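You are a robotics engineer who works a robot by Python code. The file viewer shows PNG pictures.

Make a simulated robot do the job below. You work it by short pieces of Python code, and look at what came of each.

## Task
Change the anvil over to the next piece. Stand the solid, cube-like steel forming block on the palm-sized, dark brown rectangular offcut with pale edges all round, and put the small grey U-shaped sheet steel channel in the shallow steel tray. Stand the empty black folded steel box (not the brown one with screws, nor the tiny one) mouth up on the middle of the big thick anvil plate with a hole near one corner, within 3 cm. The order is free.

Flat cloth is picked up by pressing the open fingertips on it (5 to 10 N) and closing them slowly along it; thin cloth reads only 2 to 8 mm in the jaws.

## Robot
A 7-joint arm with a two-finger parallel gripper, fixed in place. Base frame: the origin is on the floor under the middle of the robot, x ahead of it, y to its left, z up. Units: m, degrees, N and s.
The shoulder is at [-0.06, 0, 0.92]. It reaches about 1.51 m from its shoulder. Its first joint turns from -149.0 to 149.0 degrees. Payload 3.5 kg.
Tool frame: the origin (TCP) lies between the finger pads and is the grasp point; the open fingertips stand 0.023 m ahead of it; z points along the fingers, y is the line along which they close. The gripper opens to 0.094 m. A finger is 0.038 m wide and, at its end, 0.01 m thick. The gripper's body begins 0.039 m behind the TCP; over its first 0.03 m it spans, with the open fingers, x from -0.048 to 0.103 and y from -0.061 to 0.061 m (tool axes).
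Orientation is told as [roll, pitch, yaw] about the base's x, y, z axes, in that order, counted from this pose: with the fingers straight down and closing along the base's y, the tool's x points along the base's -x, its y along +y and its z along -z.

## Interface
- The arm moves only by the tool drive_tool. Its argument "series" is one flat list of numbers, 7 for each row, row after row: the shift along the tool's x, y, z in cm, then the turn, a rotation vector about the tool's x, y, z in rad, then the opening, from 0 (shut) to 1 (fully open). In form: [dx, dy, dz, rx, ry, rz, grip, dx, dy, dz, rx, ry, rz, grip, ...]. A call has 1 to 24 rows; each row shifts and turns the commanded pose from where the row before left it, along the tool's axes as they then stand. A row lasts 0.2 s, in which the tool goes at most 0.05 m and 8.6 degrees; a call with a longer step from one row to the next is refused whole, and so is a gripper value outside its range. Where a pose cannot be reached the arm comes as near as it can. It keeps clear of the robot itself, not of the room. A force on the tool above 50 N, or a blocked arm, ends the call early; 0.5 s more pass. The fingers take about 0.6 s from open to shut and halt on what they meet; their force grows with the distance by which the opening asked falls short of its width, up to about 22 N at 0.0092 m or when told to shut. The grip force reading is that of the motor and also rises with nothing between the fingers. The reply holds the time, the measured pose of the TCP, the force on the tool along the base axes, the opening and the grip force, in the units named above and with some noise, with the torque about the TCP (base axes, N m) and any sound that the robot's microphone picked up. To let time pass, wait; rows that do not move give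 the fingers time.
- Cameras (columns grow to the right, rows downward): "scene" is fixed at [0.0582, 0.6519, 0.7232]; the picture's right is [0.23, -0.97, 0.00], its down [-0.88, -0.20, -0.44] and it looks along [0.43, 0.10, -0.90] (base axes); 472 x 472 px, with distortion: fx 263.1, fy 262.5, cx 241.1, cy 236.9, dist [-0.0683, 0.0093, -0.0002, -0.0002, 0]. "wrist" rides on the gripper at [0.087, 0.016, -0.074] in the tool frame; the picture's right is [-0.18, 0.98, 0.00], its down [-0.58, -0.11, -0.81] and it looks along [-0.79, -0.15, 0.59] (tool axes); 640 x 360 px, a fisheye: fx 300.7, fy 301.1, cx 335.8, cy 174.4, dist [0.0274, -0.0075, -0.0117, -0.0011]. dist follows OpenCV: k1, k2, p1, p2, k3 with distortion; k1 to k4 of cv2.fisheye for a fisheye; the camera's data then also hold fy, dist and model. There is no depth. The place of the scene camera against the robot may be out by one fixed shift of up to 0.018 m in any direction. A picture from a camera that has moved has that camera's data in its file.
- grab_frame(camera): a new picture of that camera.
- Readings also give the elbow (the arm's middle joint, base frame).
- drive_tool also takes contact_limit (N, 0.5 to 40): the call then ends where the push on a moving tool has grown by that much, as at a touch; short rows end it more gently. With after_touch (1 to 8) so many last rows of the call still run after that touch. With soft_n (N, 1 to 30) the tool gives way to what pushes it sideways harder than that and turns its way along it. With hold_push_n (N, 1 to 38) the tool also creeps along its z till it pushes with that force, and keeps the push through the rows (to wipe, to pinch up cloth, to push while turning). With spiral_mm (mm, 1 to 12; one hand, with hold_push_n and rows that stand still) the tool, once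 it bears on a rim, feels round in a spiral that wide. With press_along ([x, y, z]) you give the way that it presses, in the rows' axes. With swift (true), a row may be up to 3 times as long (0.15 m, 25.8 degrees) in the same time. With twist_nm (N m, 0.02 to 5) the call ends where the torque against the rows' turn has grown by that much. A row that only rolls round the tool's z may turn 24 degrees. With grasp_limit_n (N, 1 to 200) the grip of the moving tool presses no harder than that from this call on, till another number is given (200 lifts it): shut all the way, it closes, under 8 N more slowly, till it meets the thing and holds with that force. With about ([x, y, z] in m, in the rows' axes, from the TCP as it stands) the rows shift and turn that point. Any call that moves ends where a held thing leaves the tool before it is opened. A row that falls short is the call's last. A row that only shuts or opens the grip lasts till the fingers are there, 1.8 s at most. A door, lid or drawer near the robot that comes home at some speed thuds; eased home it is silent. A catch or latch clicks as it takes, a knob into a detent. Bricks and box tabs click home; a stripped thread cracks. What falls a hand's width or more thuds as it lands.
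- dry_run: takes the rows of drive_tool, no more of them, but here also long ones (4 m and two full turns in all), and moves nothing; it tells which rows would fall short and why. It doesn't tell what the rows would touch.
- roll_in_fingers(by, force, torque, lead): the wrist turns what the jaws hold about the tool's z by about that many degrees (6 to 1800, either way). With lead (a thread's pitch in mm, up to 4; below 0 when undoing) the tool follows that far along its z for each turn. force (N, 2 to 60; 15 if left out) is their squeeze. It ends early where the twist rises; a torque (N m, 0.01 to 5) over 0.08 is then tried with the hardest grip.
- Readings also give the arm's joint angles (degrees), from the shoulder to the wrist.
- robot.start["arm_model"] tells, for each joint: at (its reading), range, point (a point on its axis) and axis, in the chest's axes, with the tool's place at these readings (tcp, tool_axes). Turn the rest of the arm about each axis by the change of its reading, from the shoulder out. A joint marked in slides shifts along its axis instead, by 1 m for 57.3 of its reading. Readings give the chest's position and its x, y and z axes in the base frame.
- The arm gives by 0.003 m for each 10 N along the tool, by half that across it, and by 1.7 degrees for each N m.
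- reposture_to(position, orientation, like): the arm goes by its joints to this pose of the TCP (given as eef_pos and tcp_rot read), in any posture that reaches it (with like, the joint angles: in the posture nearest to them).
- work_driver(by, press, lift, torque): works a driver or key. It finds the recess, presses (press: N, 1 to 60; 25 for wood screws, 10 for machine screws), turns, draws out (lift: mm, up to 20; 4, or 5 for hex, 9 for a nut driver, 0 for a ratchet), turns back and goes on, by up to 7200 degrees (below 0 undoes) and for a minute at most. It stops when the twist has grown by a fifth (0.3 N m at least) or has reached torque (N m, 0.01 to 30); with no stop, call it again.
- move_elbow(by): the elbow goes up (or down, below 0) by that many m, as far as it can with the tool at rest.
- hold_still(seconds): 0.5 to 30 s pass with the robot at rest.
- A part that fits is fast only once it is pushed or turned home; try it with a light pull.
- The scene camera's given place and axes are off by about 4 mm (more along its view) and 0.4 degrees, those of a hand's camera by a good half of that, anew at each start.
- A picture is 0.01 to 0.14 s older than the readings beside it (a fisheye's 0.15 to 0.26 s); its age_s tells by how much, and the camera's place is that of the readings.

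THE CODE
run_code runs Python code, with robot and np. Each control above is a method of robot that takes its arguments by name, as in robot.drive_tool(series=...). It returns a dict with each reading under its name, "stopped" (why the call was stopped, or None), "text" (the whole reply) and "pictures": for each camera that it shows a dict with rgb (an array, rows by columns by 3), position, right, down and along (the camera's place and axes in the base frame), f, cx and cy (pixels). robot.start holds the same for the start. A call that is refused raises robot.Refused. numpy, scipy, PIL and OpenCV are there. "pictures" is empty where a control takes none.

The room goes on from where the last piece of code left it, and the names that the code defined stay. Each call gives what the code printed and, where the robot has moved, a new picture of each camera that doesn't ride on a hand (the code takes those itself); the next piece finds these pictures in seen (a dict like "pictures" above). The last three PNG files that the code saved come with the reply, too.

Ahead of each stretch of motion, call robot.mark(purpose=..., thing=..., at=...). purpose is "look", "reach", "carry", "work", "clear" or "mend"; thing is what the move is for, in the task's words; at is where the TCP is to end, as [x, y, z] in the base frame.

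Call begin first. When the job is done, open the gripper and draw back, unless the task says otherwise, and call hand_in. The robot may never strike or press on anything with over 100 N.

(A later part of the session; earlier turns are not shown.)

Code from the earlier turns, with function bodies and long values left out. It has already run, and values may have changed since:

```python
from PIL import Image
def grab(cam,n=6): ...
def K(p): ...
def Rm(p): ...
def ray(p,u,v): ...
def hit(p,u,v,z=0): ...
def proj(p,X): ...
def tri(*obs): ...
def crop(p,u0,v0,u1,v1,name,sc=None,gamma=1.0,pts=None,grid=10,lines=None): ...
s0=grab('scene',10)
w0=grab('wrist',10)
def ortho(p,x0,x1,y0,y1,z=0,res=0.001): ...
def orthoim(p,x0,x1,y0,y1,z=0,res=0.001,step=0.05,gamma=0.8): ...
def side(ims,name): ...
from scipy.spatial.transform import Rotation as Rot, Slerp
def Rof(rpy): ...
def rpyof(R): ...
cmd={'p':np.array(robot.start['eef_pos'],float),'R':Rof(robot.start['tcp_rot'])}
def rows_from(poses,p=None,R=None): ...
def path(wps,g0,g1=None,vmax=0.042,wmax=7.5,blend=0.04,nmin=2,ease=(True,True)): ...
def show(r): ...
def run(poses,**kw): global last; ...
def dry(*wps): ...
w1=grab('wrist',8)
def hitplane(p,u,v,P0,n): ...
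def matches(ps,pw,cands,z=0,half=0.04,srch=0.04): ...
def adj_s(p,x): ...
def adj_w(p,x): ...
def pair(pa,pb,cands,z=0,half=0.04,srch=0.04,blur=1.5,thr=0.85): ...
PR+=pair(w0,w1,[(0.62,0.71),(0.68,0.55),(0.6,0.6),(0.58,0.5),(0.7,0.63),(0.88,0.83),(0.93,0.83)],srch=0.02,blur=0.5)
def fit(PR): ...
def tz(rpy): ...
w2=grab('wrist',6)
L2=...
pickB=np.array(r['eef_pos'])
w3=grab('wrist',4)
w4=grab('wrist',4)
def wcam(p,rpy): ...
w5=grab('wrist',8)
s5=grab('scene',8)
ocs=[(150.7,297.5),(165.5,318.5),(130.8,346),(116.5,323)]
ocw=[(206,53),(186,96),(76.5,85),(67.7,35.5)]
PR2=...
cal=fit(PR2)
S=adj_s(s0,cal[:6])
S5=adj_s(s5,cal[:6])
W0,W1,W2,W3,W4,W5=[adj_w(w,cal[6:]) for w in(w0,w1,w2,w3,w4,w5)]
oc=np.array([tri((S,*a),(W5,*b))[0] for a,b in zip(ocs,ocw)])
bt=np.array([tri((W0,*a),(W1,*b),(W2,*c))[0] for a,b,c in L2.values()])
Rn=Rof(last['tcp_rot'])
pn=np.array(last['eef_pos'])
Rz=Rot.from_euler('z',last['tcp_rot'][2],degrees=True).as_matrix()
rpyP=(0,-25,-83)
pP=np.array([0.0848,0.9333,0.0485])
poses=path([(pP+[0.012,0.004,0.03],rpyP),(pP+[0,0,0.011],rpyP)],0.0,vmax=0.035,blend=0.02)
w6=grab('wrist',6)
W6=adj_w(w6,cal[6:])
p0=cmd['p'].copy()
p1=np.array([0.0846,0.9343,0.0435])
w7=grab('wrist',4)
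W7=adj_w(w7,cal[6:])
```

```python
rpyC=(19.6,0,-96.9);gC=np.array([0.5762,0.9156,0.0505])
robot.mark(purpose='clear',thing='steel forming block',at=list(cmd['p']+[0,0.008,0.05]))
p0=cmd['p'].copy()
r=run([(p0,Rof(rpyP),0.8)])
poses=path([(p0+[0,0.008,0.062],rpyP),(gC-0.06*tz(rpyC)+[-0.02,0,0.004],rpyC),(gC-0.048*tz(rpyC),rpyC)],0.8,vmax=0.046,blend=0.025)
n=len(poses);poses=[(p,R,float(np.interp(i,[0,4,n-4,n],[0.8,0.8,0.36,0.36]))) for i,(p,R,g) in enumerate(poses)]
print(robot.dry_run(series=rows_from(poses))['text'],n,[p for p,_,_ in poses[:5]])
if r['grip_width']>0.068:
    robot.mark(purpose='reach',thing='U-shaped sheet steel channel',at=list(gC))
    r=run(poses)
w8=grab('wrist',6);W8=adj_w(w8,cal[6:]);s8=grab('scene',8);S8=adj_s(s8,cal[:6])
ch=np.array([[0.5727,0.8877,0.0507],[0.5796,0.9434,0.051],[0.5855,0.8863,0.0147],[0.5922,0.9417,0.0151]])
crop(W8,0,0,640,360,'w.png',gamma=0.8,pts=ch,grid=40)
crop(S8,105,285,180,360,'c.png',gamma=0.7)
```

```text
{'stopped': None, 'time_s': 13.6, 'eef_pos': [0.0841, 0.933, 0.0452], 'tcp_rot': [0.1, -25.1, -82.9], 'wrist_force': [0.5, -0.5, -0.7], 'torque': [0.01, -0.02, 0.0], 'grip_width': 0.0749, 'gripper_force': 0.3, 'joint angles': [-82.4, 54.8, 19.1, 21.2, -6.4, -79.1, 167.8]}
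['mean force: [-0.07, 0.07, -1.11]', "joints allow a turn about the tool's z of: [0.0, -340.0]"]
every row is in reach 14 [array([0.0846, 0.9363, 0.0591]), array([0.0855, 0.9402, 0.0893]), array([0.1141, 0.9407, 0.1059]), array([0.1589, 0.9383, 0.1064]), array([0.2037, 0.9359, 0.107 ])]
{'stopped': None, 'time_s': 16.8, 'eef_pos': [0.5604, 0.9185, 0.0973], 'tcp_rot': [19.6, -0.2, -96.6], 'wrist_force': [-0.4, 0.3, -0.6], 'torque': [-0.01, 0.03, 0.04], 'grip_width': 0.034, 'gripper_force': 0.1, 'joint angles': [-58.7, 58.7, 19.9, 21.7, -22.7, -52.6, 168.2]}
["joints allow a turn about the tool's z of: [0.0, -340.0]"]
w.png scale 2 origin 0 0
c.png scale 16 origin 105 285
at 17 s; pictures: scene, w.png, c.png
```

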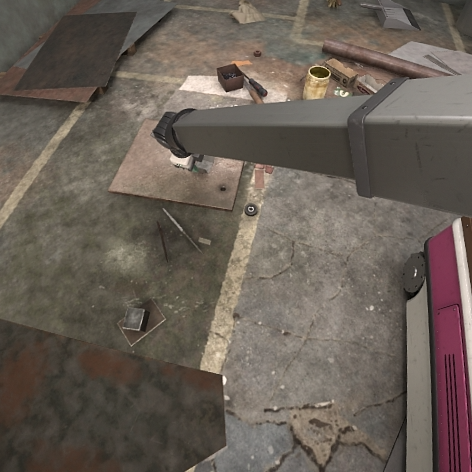

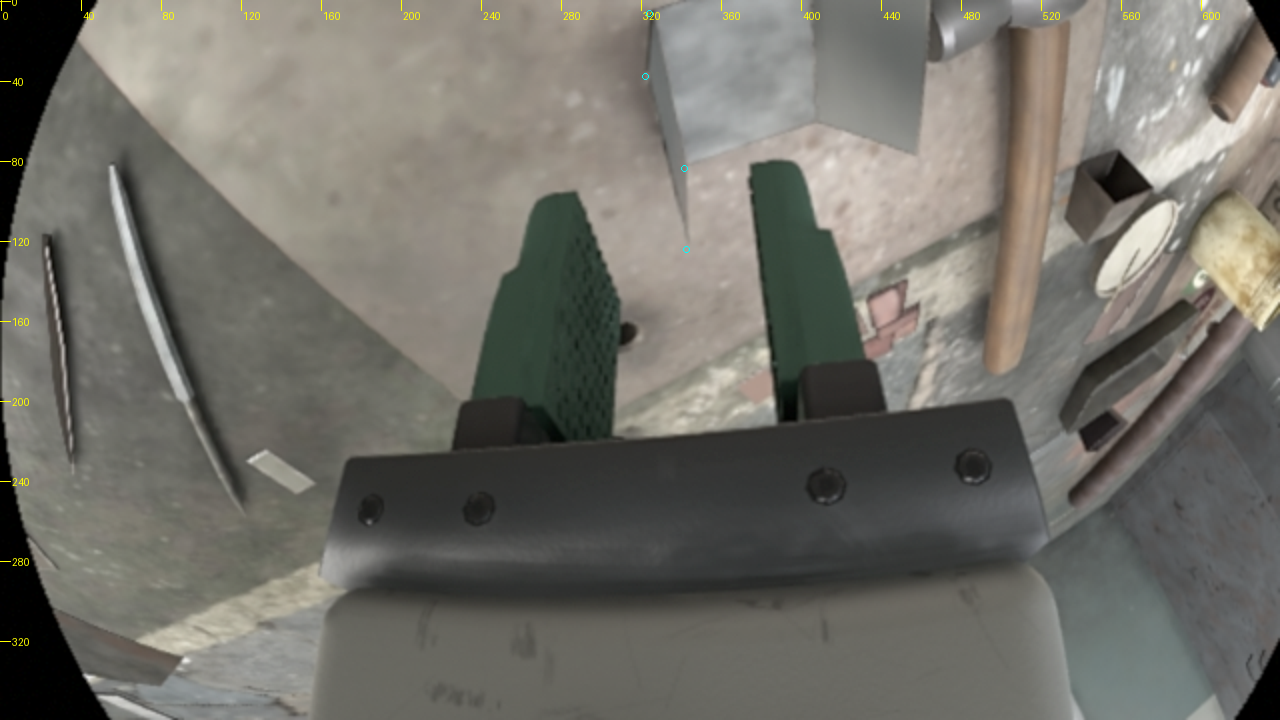

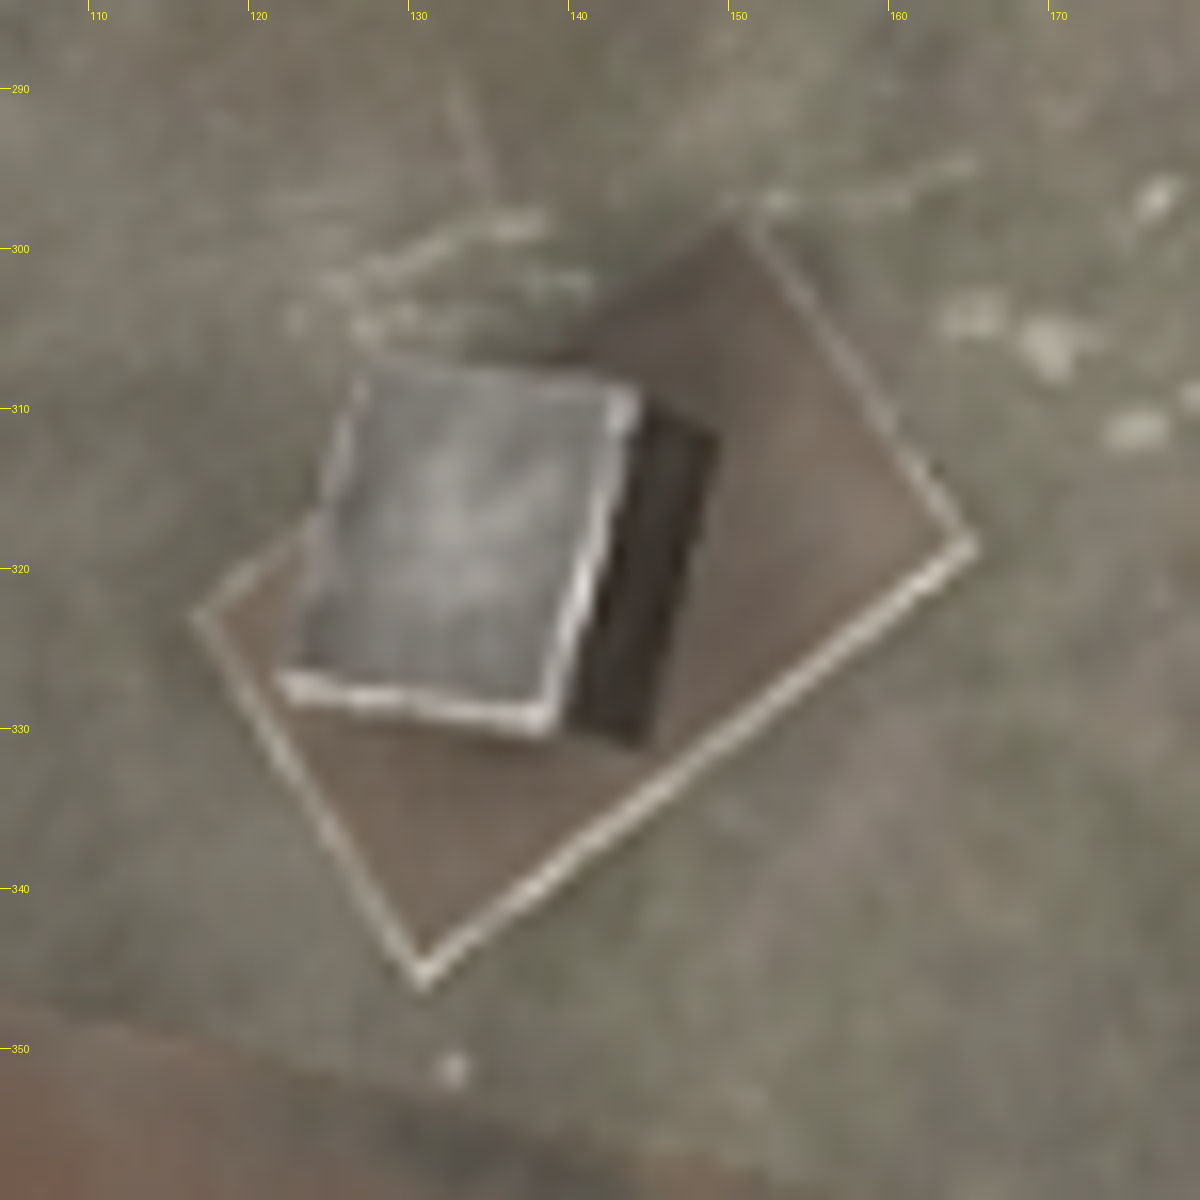

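```python
gC=np.array([0.5764,0.9170,0.0490])
poses=path([(gC,rpyC)],0.36,0.28,vmax=0.02)
print(robot.dry_run(series=rows_from(poses))['text'])
robot.mark(purpose='reach',thing='U-shaped sheet steel channel',at=list(gC))
r=run(poses+[(gC,Rof(rpyC),0.0)]*2)
pickC=np.array(r['eef_pos'])
w9=grab('wrist',4);W9=adj_w(w9,cal[6:])
crop(W9,0,0,640,360,'w.png',gamma=0.8,grid=40)
tb=np.array([hit(S5,*a,0.001) for a in [(351.5,98),(378.5,102.5),(379.5,133.5),(349.7,128.7)]]);print('tray bottom',tb,tb.mean(0))
for z in (0.025,0.03,0.035):
    t=np.array([hit(S5,*a,z) for a in [(352.3,91.5),(383,96.7),(384,129.7),(350,123.7)]]);print(z,t.mean(0),np.linalg.norm(t-np.roll(t,1,0),axis=1))
bb=np.array([hit(S5,*a,0.0) for a in [(391.3,121.3),(399.3,128.5),(409.7,123.3)]]);print('box bottom',bb,(bb[0]+bb[2])/2,np.linalg.norm(np.diff(bb,axis=0),axis=1))
for z in (0.04,0.05,0.06):
    t=np.array([hit(S5,*a,z) for a in [(393.7,111),(405.7,120.2),(417.8,114.8),(406.3,105.2)]]);print(z,t,t.mean(0),np.linalg.norm(t-np.roll(t,1,0),axis=1))
```

```text
every row is in reach
{'stopped': None, 'time_s': 18.8, 'eef_pos': [0.5773, 0.917, 0.05], 'tcp_rot': [19.6, -0.1, -96.6], 'wrist_force': [0.5, -0.4, -0.6], 'torque': [0.0, -0.03, -0.04], 'grip_width': 0.0002, 'gripper_force': 22.0, 'joint angles': [-57.9, 57.1, 20.9, 22.6, -23.1, -50.8, 168.3]}
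['mean force: [-0.29, -0.28, -0.12]', "joints allow a turn about the tool's z of: [0.0, -340.0]"]
w.png scale 2 origin 0 0
tray bottom [[1.1226 0.4247 0.001 ]
 [1.124  0.3115 0.001 ]
 [0.9346 0.3126 0.001 ]
 [0.9311 0.4272 0.001 ]] [1.0281 0.369  0.001 ]
0.025 [1.0301 0.3685 0.025 ] [0.2014 0.1267 0.2013 0.1279]
0.03 [1.0229 0.3706 0.03  ] [0.1999 0.1258 0.1998 0.127 ]
0.035 [1.0157 0.3726 0.035 ] [0.1985 0.1248 0.1983 0.1261]
box bottom [[1.0201 0.2627 0.    ]
 [0.9859 0.2328 0.    ]
 [1.0289 0.1884 0.    ]] [1.0245 0.2255 0.    ] [0.0453 0.0618]
0.04 [[1.0287 0.2721 0.04  ]
 [0.9871 0.2287 0.04  ]
 [1.0331 0.178  0.04  ]
 [1.0797 0.2192 0.04  ]] [1.0321 0.2245 0.04  ] [0.0734 0.0602 0.0684 0.0622]
0.05 [[1.014  0.2778 0.05  ]
 [0.973  0.235  0.05  ]
 [1.0183 0.1851 0.05  ]
 [1.0642 0.2257 0.05  ]] [1.0174 0.2309 0.05  ] [0.0723 0.0593 0.0674 0.0612]
0.06 [[0.9993 0.2835 0.06  ]
 [0.9589 0.2413 0.06  ]
 [1.0036 0.1922 0.06  ]
 [1.0487 0.2321 0.06  ]] [1.0026 0.2373 0.06  ] [0.0712 0.0584 0.0664 0.0603]
at 19 s; pictures: scene, w.png
```

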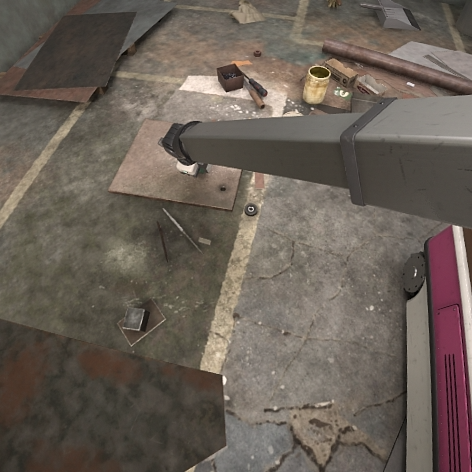

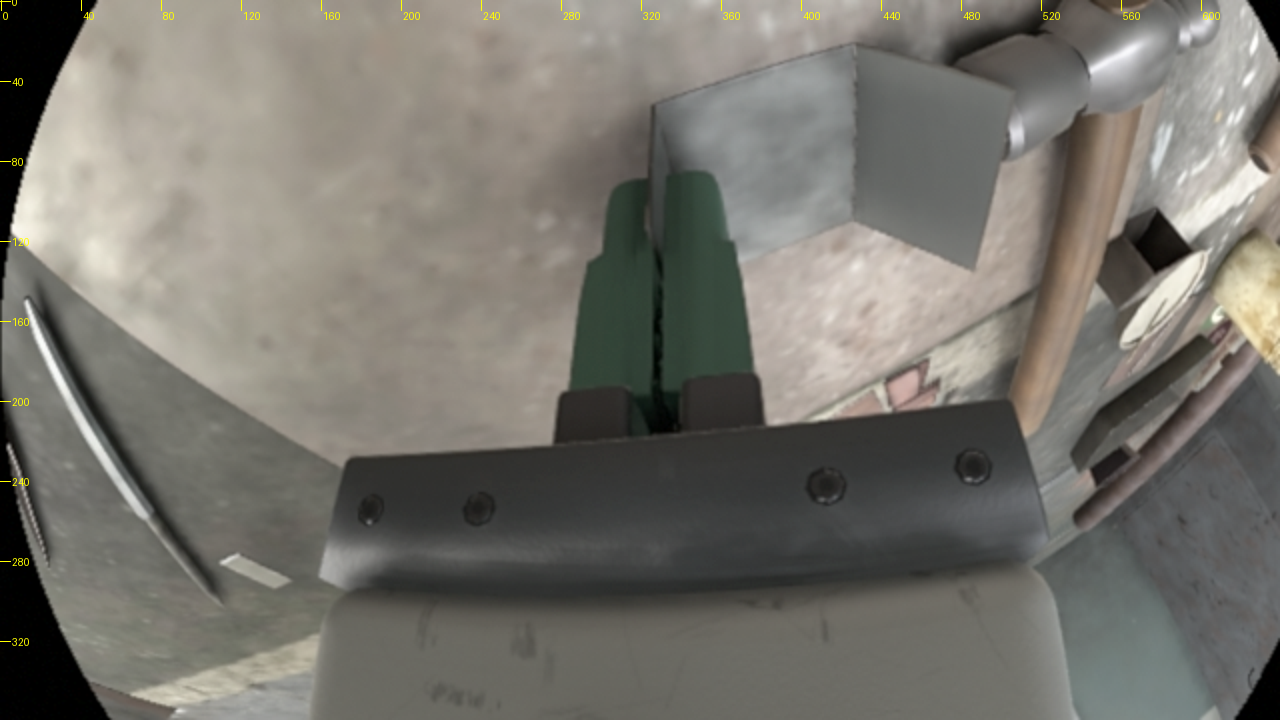

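```python
rpyT=(19.6,0,-90.5);pT=np.array([0.99,0.369,0.0375])
p0=cmd['p'].copy()
poses=path([(p0+[-0.003,0,0.075],rpyC),(pT+[-0.012,0.016,0.078],rpyT),(pT+[0,0,0.052],rpyT)],0.0,vmax=0.046,blend=0.03)
print(robot.dry_run(series=rows_from(poses+[(pT-[0,0,0.006],Rof(rpyT),0)]))['text'],len(poses),[p for p,_,_ in poses[:5]])
robot.mark(purpose='carry',thing='U-shaped sheet steel channel',at=list(pT))
r=run(poses)
w10=grab('wrist',8);W10=adj_w(w10,cal[6:]);s10=grab('scene',8);S10=adj_s(s10,cal[:6])
crop(W10,0,0,640,360,'w.png',gamma=0.7,grid=40,pts=np.vstack([tb,bb]))
crop(S10,100,110,310,225,'a.png',gamma=0.8)
```

```text
every row is in reach 19 [array([0.5758, 0.917 , 0.0649]), array([0.5745, 0.917 , 0.0966]), array([0.5851, 0.9017, 0.1226]), array([0.6118, 0.8665, 0.1232]), array([0.6393, 0.8304, 0.1226])]
{'stopped': None, 'time_s': 23.7, 'eef_pos': [0.9894, 0.3704, 0.0883], 'tcp_rot': [19.5, 0.2, -90.7], 'wrist_force': [-0.2, -0.4, -0.5], 'torque': [0.04, 0.0, -0.01], 'grip_width': 0.0002, 'gripper_force': 22.2, 'joint angles': [-20.5, 57.7, 19.7, 21.2, -10.4, -40.0, 118.2]}
["joints allow a turn about the tool's z of: [50.0, -290.0]"]
w.png scale 2 origin 0 0
a.png scale 6 origin 100 110
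at 24 s; pictures: scene, w.png, a.png
```

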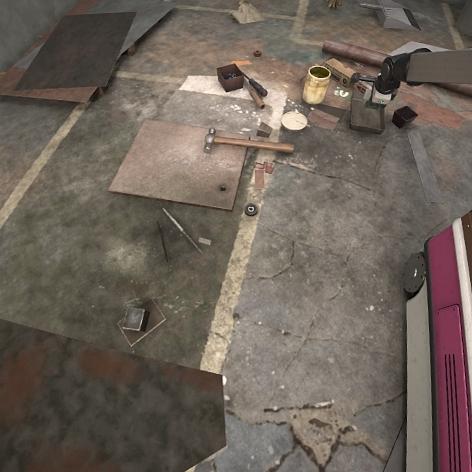

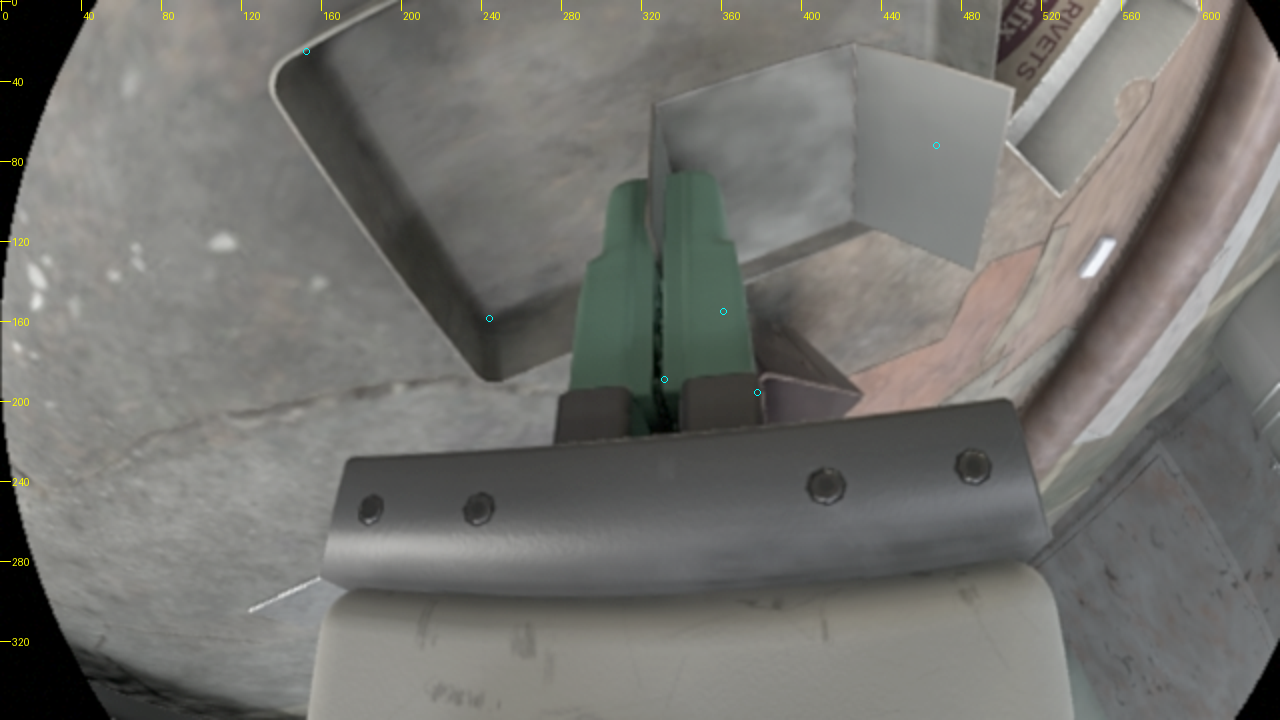

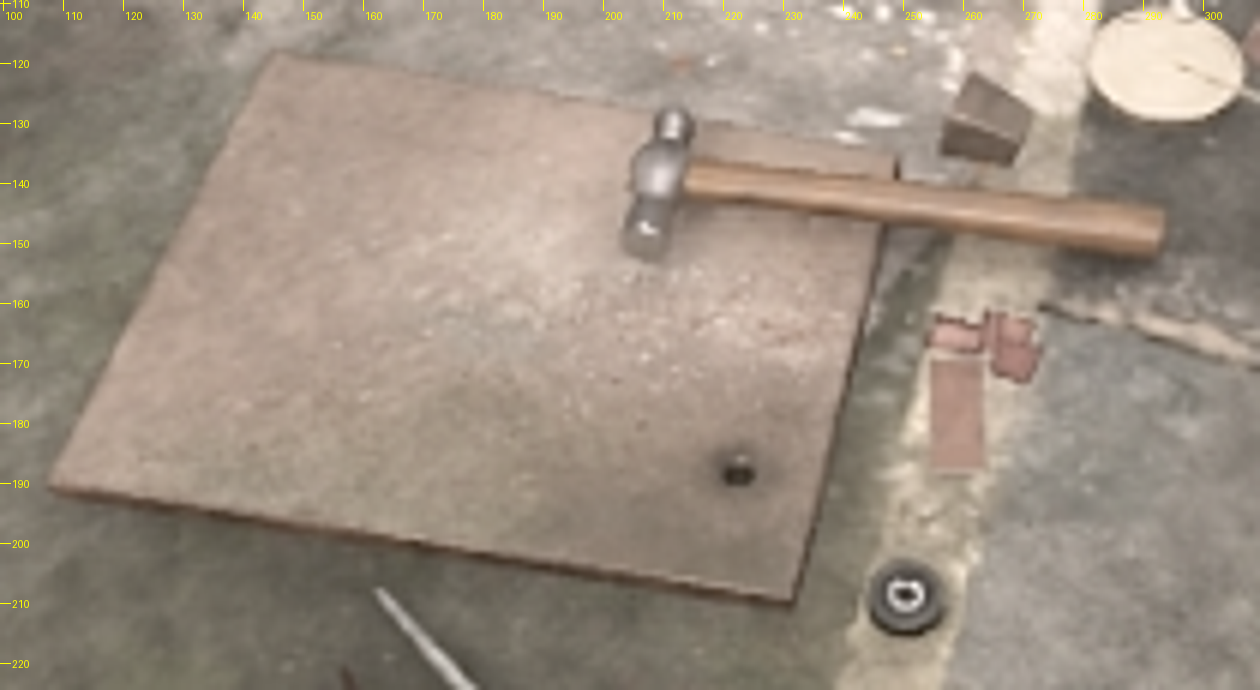

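```python
robot.mark(purpose='carry',thing='U-shaped sheet steel channel',at=list(pT))
p0=cmd['p'].copy()
r=run([(np.array([pT[0],pT[1],z]),Rof(rpyT),0.0) for z in (0.075,0.06,0.047,0.043,0.040,0.038,0.036,0.034)],contact_limit=3)
w11=grab('wrist',8);W11=adj_w(w11,cal[6:])
crop(W11,0,0,640,360,'w.png',gamma=0.7,grid=40,pts=np.vstack([tb,bb]))
crop(W10,360,140,450,220,'a.png',gamma=0.6)
crop(S5,385,98,425,135,'b.png',gamma=0.5,grid=5)
```

```text
{'stopped': "stopped in row 7: the force on the tool changed by as much as was asked; the commanded pose now lies on the row's line, as far along as the tool got", 'time_s': 26.8, 'eef_pos': [0.9901, 0.3702, 0.0374], 'tcp_rot': [19.6, 0.1, -90.9], 'wrist_force': [-0.7, -0.4, 1.1], 'torque': [-0.01, -0.03, -0.04], 'grip_width': 0.0002, 'gripper_force': 22.2, 'joint angles': [-20.5, 55.9, 20.5, 21.9, -11.2, -38.1, 119.1]}
["joints allow a turn about the tool's z of: [50.0, -290.0]", "stopped in row 7: the force on the tool changed by as much as was asked; the commanded pose now lies on the row's line, as far along as the tool got"]
w.png scale 2 origin 0 0
a.png scale 15 origin 360 140
b.png scale 32 origin 385 98
at 27 s; pictures: scene, w.png, a.png, b.png
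```

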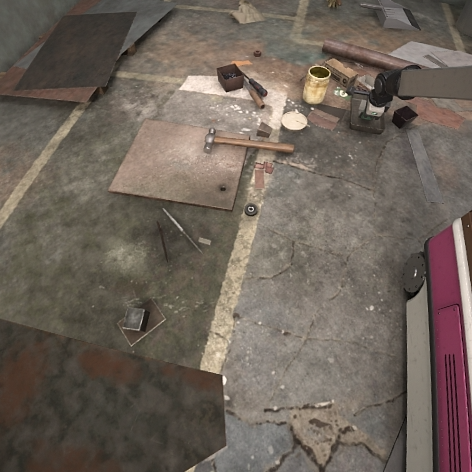

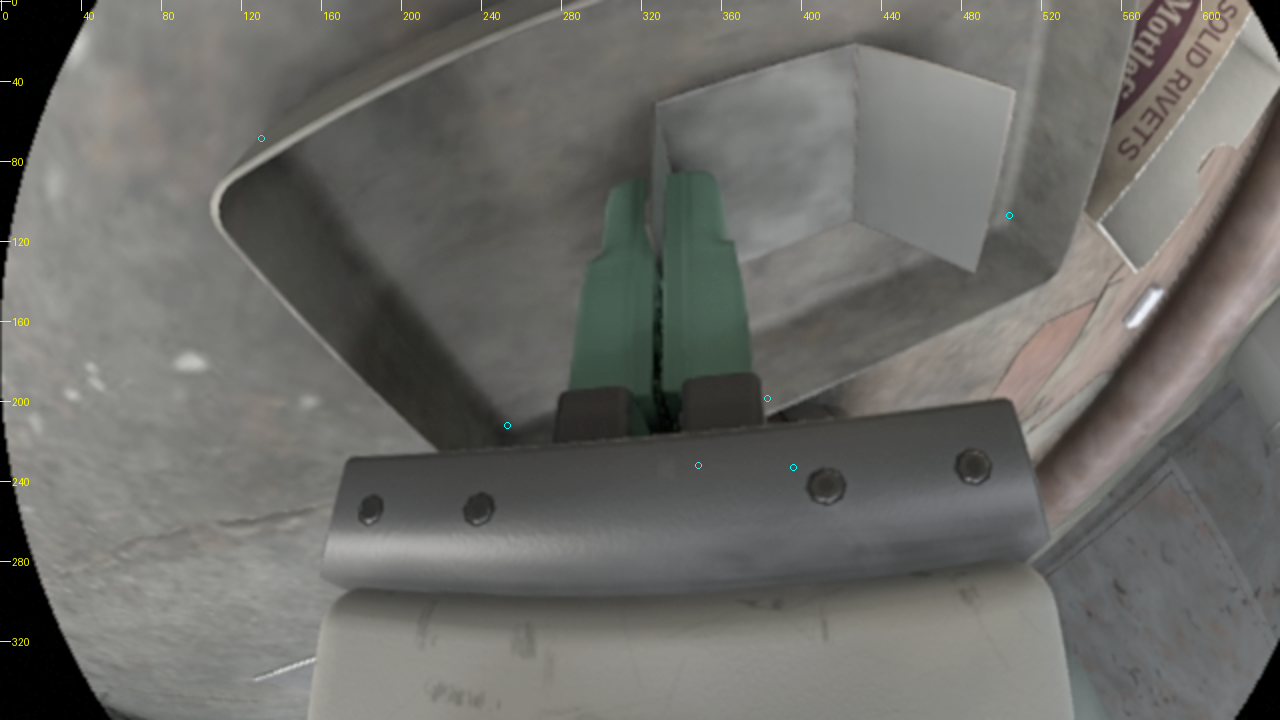

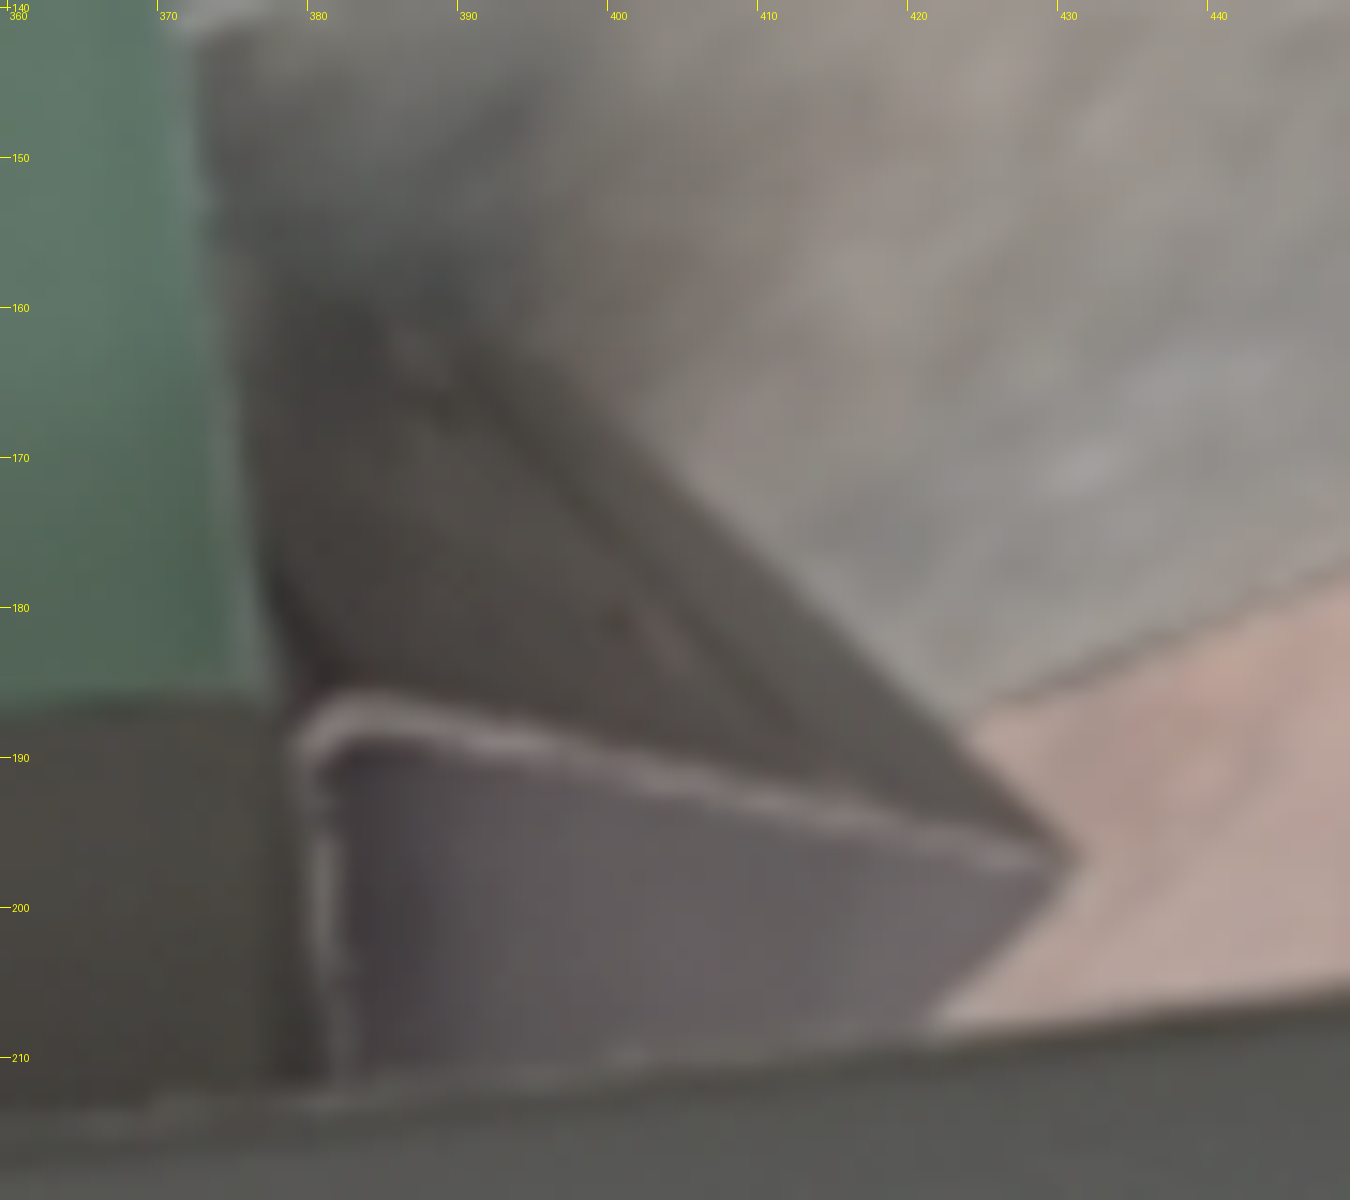

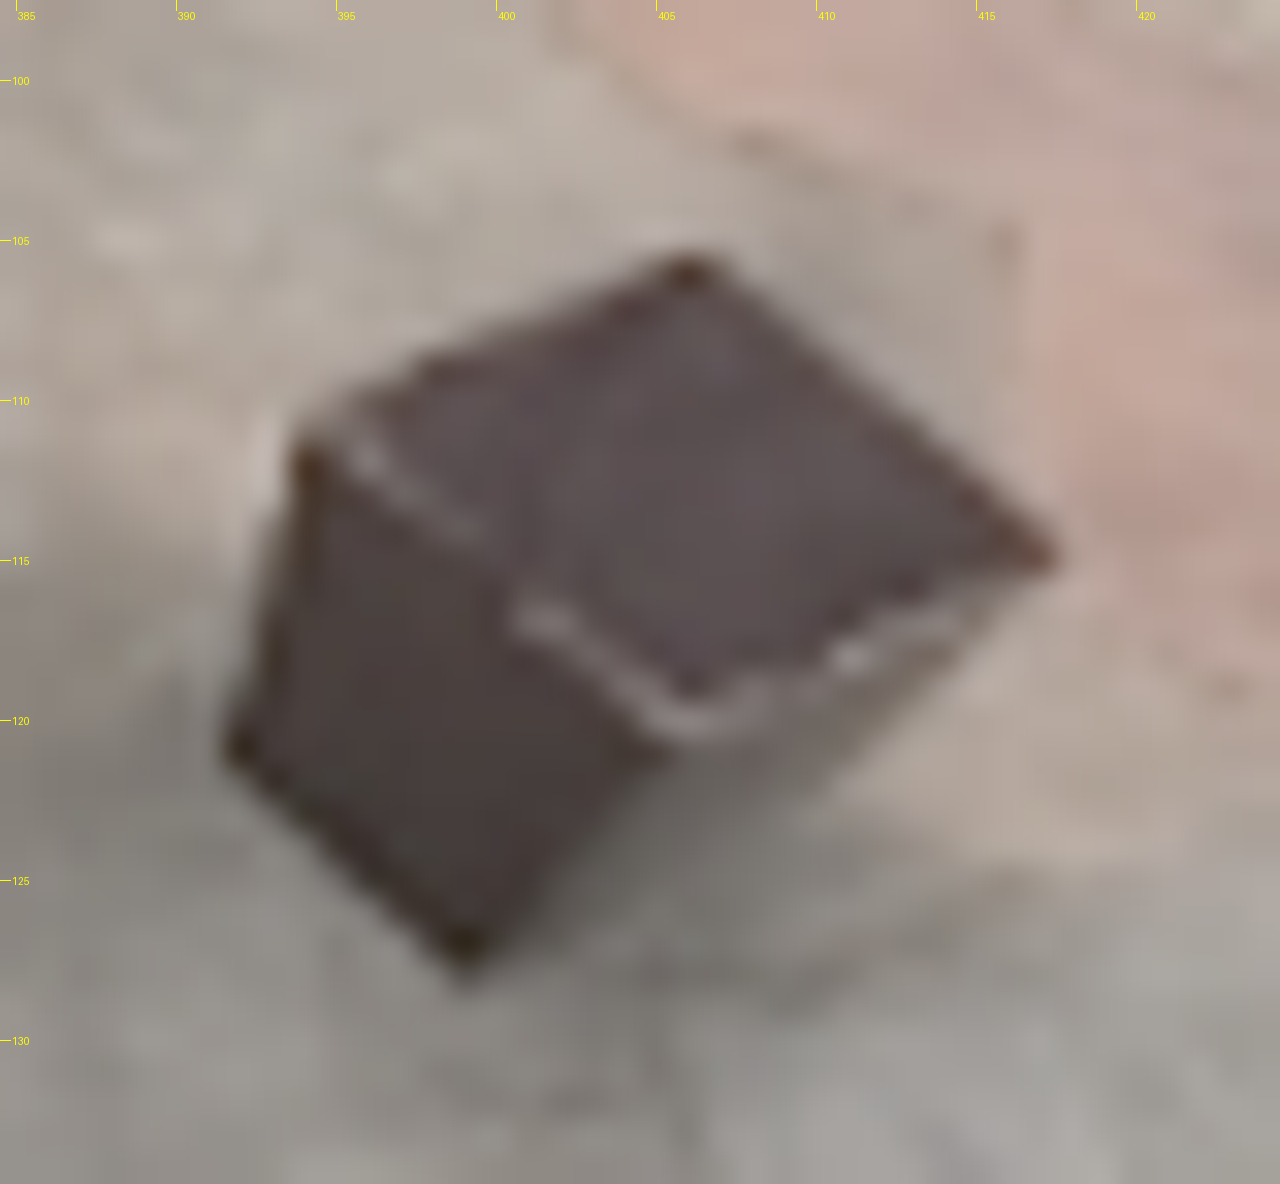

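```python
print(tri((S5,394,110.7),(W10,380.5,186.5)),tri((S5,406.2,105.5),(W10,431.5,196.5)))
for z in (0.045,0.05):
    t=np.array([hit(S5,*a,z) for a in [(394,110.7),(405.7,120.2),(417.7,114.8),(406.2,105.5)]]);e=np.roll(t,-1,0)-t
    print(z,t,t.mean(0),np.linalg.norm(e,axis=1),np.degrees(np.arctan2(e[:,1],e[:,0])))
pl=np.array([hit(S10,*a,0.0125) for a in [(145,118.2),(248.5,135.3),(231.2,209),(107.5,190)]])
def centroid(P):
    x,y=P[:,0],P[:,1];c=x*np.roll(y,-1)-np.roll(x,-1)*y;A=c.sum()/2
    return np.array([((x+np.roll(x,-1))*c).sum(),((y+np.roll(y,-1))*c).sum()])/6/A
print('plate',pl,pl.mean(0),centroid(pl),(pl.max(0)+pl.min(0))/2)
for th in (20,25,30,35):
    print(th,dry(((1.0,0.3,0.15),(0,-th,-45)),((0.6,0.95,0.12),(0,-th,50)),((0.62,0.988,0.05),(0,-th,50))))
orthoim(S10,0.4,0.85,0.72,1.25,z=0.0125,res=0.0005).save('a.png')
```

```text
(array([1.0195, 0.2756, 0.0463]), [array([-0.3,  0.3]), array([1.3, 1.3])]) (array([1.0665, 0.2245, 0.0457]), [array([-0.2,  0.3]), array([1.1, 0.9])])
0.045 [[1.0235 0.2737 0.045 ]
 [0.98   0.2318 0.045 ]
 [1.0256 0.182  0.045 ]
 [1.0699 0.223  0.045 ]] [1.0248 0.2276 0.045 ] [0.0604 0.0675 0.0604 0.0687] [-136.1028  -47.5681   42.7901  132.429 ]
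0.05 [[1.0162 0.2765 0.05  ]
 [0.973  0.235  0.05  ]
 [1.0182 0.1855 0.05  ]
 [1.0622 0.2262 0.05  ]] [1.0174 0.2308 0.05  ] [0.0599 0.067  0.0599 0.0682] [-136.1028  -47.5681   42.7901  132.429 ]
plate [[0.7975 1.208  0.0125]
 [0.7909 0.7953 0.0125]
 [0.4671 0.7796 0.0125]
 [0.449  1.1952 0.0125]] [0.6261 0.9945 0.0125] [0.6258 0.997 ] [0.6233 0.9938 0.0125]
20 every row is in reach
25 every row is in reach
30 every row is in reach
35 every row is in reach
at 27 s; pictures: scene, a.png
```

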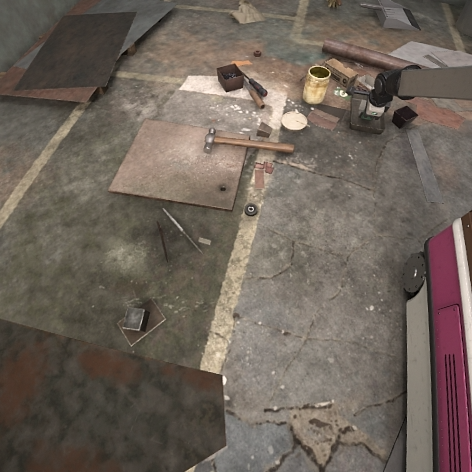

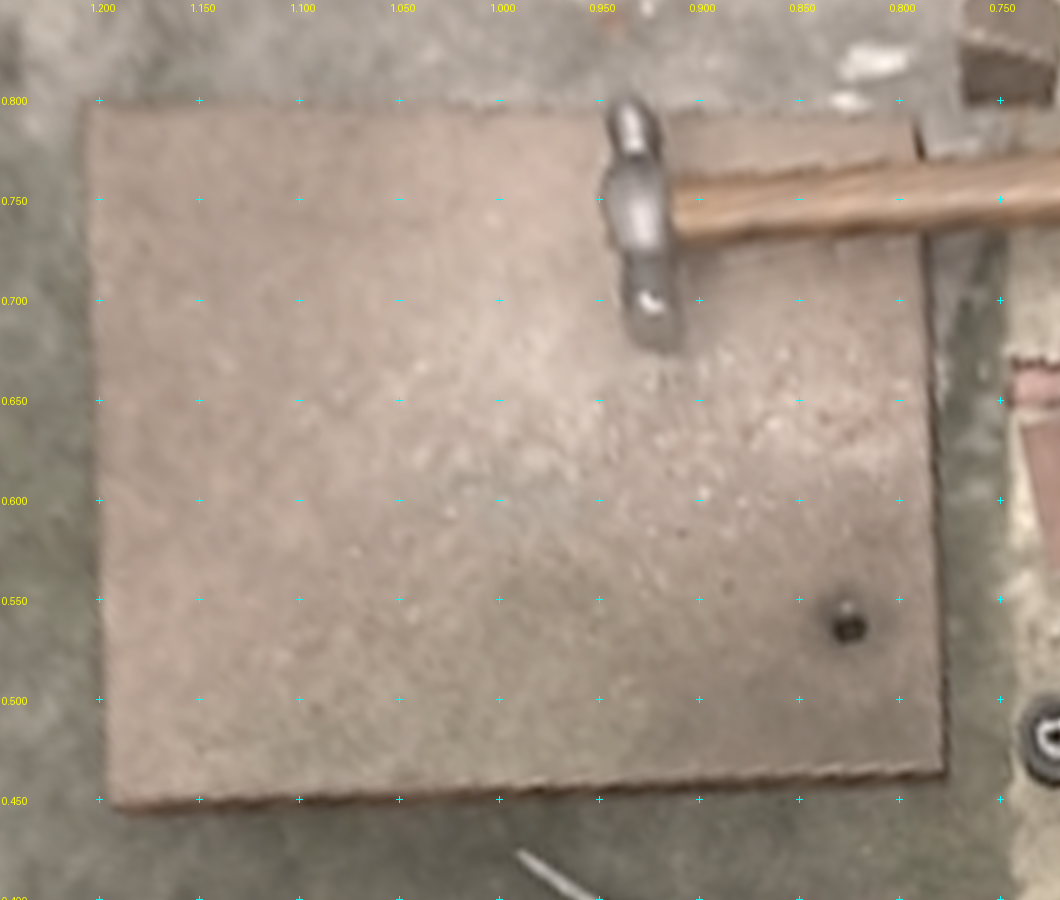

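```python
rpyX=(0,-25,-47.3);gX=np.array([1.0225,0.2290,0.038])
for yaw in (30,40,50):
    print(yaw,dry(((1.0,0.3,0.15),(0,-25,-45)),((0.6,0.95,0.12),(0,-25,yaw)),((0.625,0.993,0.044),(0,-25,yaw))))
p0=cmd['p'].copy()
robot.mark(purpose='clear',thing='U-shaped sheet steel channel',at=list(p0-0.06*tz(rpyT)))
r=run([(p0,cmd['R'],0.26)])
poses=path([(p0-0.068*tz(rpyT),rpyT),(gX-0.066*tz(rpyX),rpyX)],0.26,vmax=0.035,blend=0.025)
n=len(poses);poses=[(p,R,float(np.interp(i,[0,2,n-2,n],[0.26,0.26,1,1]))) for i,(p,R,g) in enumerate(poses)]
print(robot.dry_run(series=rows_from(poses))['text'],n,[(p,round(g,2)) for p,_,g in poses])
robot.mark(purpose='reach',thing='empty black folded steel box',at=list(gX))
if r['grip_width']>0.018: r=run(poses)
w12=grab('wrist',8);W12=adj_w(w12,cal[6:])
bt=np.array([hit(S5,*a,0.046) for a in [(394,110.7),(405.7,120.2),(417.7,114.8),(406.2,105.5)]])
crop(W12,0,0,640,360,'w.png',gamma=0.7,grid=40,pts=bt)
crop(W12,220,0,440,180,'a.png',gamma=0.6)
```

```text
30 every row is in reach
40 every row is in reach
50 every row is in reach
{'stopped': None, 'time_s': 27.6, 'eef_pos': [0.9901, 0.3701, 0.0372], 'tcp_rot': [19.5, -0.1, -90.3], 'wrist_force': [0.4, 0.6, -0.2], 'torque': [-0.01, -0.01, 0.01], 'grip_width': 0.0239, 'gripper_force': 0.1, 'joint angles': [-20.5, 55.9, 20.5, 21.9, -11.1, -38.0, 118.4]}
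['mean force: [0.05, -0.11, -0.14]', "joints allow a turn about the tool's z of: [50.0, -290.0]"]
every row is in reach 11 [(array([0.9862, 0.3702, 0.0482]), 0.26), (array([0.9785, 0.3703, 0.0699]), 0.26), (array([0.9704, 0.3673, 0.0952]), 0.26), (array([0.9724, 0.3535, 0.101 ]), 0.37), (array([0.9775, 0.3363, 0.1004]), 0.47), (array([0.9827, 0.3191, 0.0999]), 0.58), (array([0.9878, 0.3019, 0.0994]), 0.68), (array([0.993 , 0.2847, 0.0989]), 0.79), (array([0.9982, 0.2676, 0.0984]), 0.89), (array([1.0018, 0.2555, 0.098 ]), 1.0), (array([1.0036, 0.2495, 0.0978]), 1.0)]
{'stopped': None, 'time_s': 30.3, 'eef_pos': [1.0059, 0.2494, 0.0985], 'tcp_rot': [0.0, -24.7, -47.0], 'wrist_force': [0.8, -0.8, 0.0], 'torque': [0.02, 0.03, -0.03], 'grip_width': 0.0941, 'gripper_force': 0.0, 'joint angles': [-16.5, 57.9, 19.7, 21.0, -29.2, -50.1, 80.9]}
["joints allow a turn about the tool's z of: [90.0, -250.0]"]
w.png scale 2 origin 0 0
a.png scale 6 origin 220 0
at 30 s; pictures: scene, w.png, a.png
```

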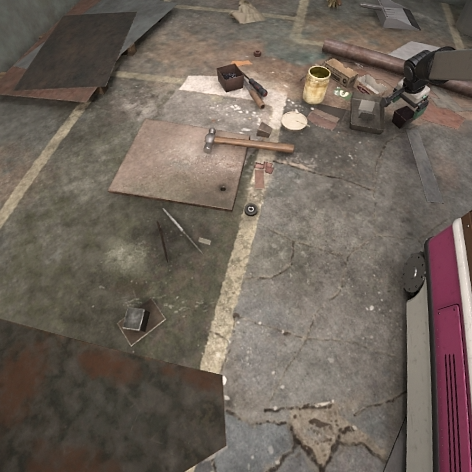

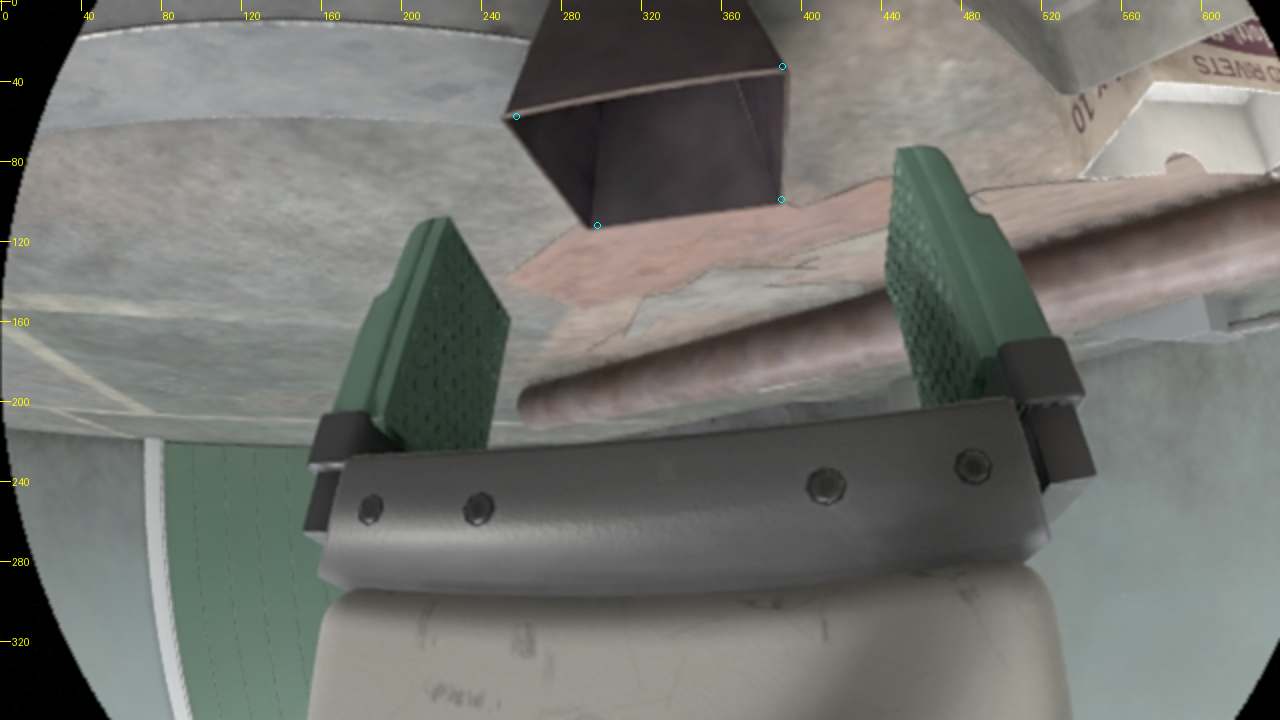

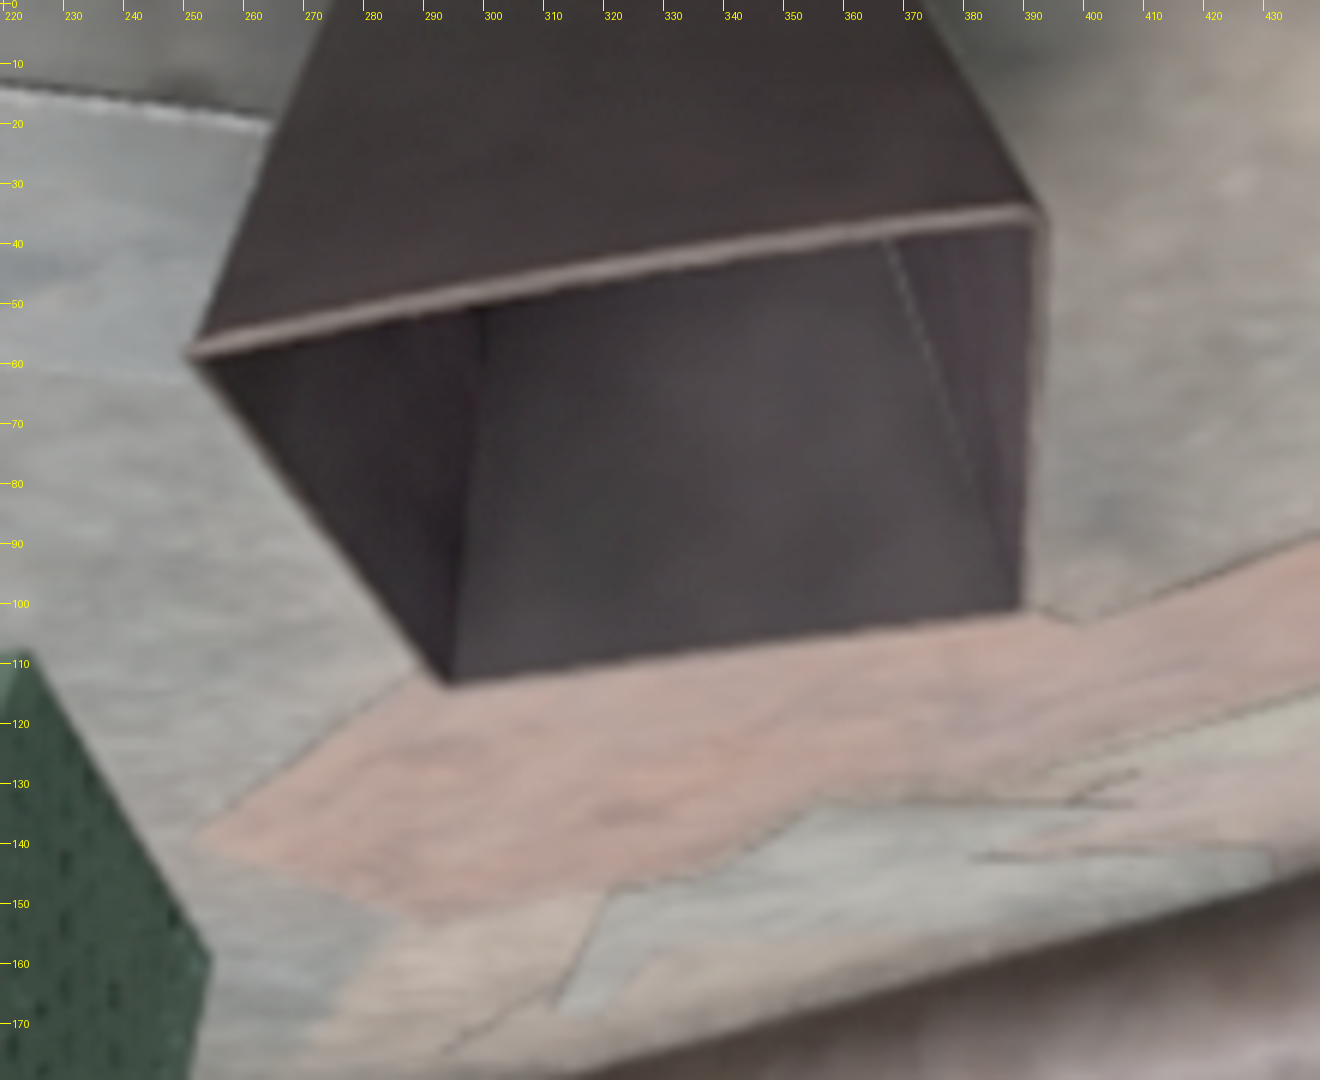

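```python
t=np.array([hit(W12,*a,0.0465) for a in [(394,34),(249.5,58),(293.5,114.3),(390,101.3)]]);e=np.roll(t,-1,0)-t
print(t.mean(0),np.linalg.norm(e,axis=1),np.degrees(np.arctan2(e[:,1],e[:,0])))
Rn=Rof(last['tcp_rot']);pn=np.array(last['eef_pos'])
f=[Rn.T@(hitplane(W12,*uv,pn+Rn@[0,0,0.023],Rn[:,2])-pn) for uv in[(448,74.5),(223.5,108)]];print(f)
bias=np.clip((f[0][1]+f[1][1])/2,-0.003,0.003)
boxc=t.mean(0)-bias*Rn[:,1];gX=np.array([boxc[0],boxc[1],0.038]);print(gX)
robot.mark(purpose='reach',thing='empty black folded steel box',at=list(gX))
r=run(path([(gX,rpyX)],1.0,0.9,vmax=0.022))
if not r['stopped'] and np.linalg.norm(r['wrist_force'])<4:
    r=run([(gX,Rof(rpyX),0.0)],grasp_limit_n=15)
pickX=np.array(r['eef_pos'])
w13=grab('wrist',4);W13=adj_w(w13,cal[6:])
crop(W13,0,0,640,360,'w.png',gamma=0.7,grid=40,pts=t)
```

```text
[1.0225 0.227  0.0465] [0.0649 0.0704 0.0634 0.0704] [-138.3375  -47.6678   41.7289  131.1474]
[array([0.019 , 0.0482, 0.023 ]), array([ 0.0196, -0.0468,  0.023 ])]
[1.022  0.2265 0.038 ]
{'stopped': None, 'time_s': 31.9, 'eef_pos': [1.0251, 0.2272, 0.0395], 'tcp_rot': [-0.1, -24.9, -46.9], 'wrist_force': [0.3, 0.2, 0.5], 'torque': [0.01, -0.02, 0.02], 'grip_width': 0.0846, 'gripper_force': 0.0, 'joint angles': [-15.1, 56.0, 20.9, 22.3, -30.0, -47.9, 80.8]}
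["joints allow a turn about the tool's z of: [90.0, -250.0]"]
{'stopped': None, 'time_s': 33.1, 'eef_pos': [1.0251, 0.2273, 0.0396], 'tcp_rot': [-0.1, -24.9, -46.8], 'wrist_force': [0.6, 0.7, 0.2], 'torque': [0.02, 0.0, 0.0], 'grip_width': 0.0634, 'gripper_force': 14.7, 'joint angles': [-15.1, 56.0, 20.9, 22.3, -30.1, -47.9, 80.8]}
['mean force: [-0.23, 0.05, -0.04]', "joints allow a turn about the tool's z of: [90.0, -250.0]"]
w.png scale 2 origin 0 0
at 33 s; pictures: scene, w.png
```

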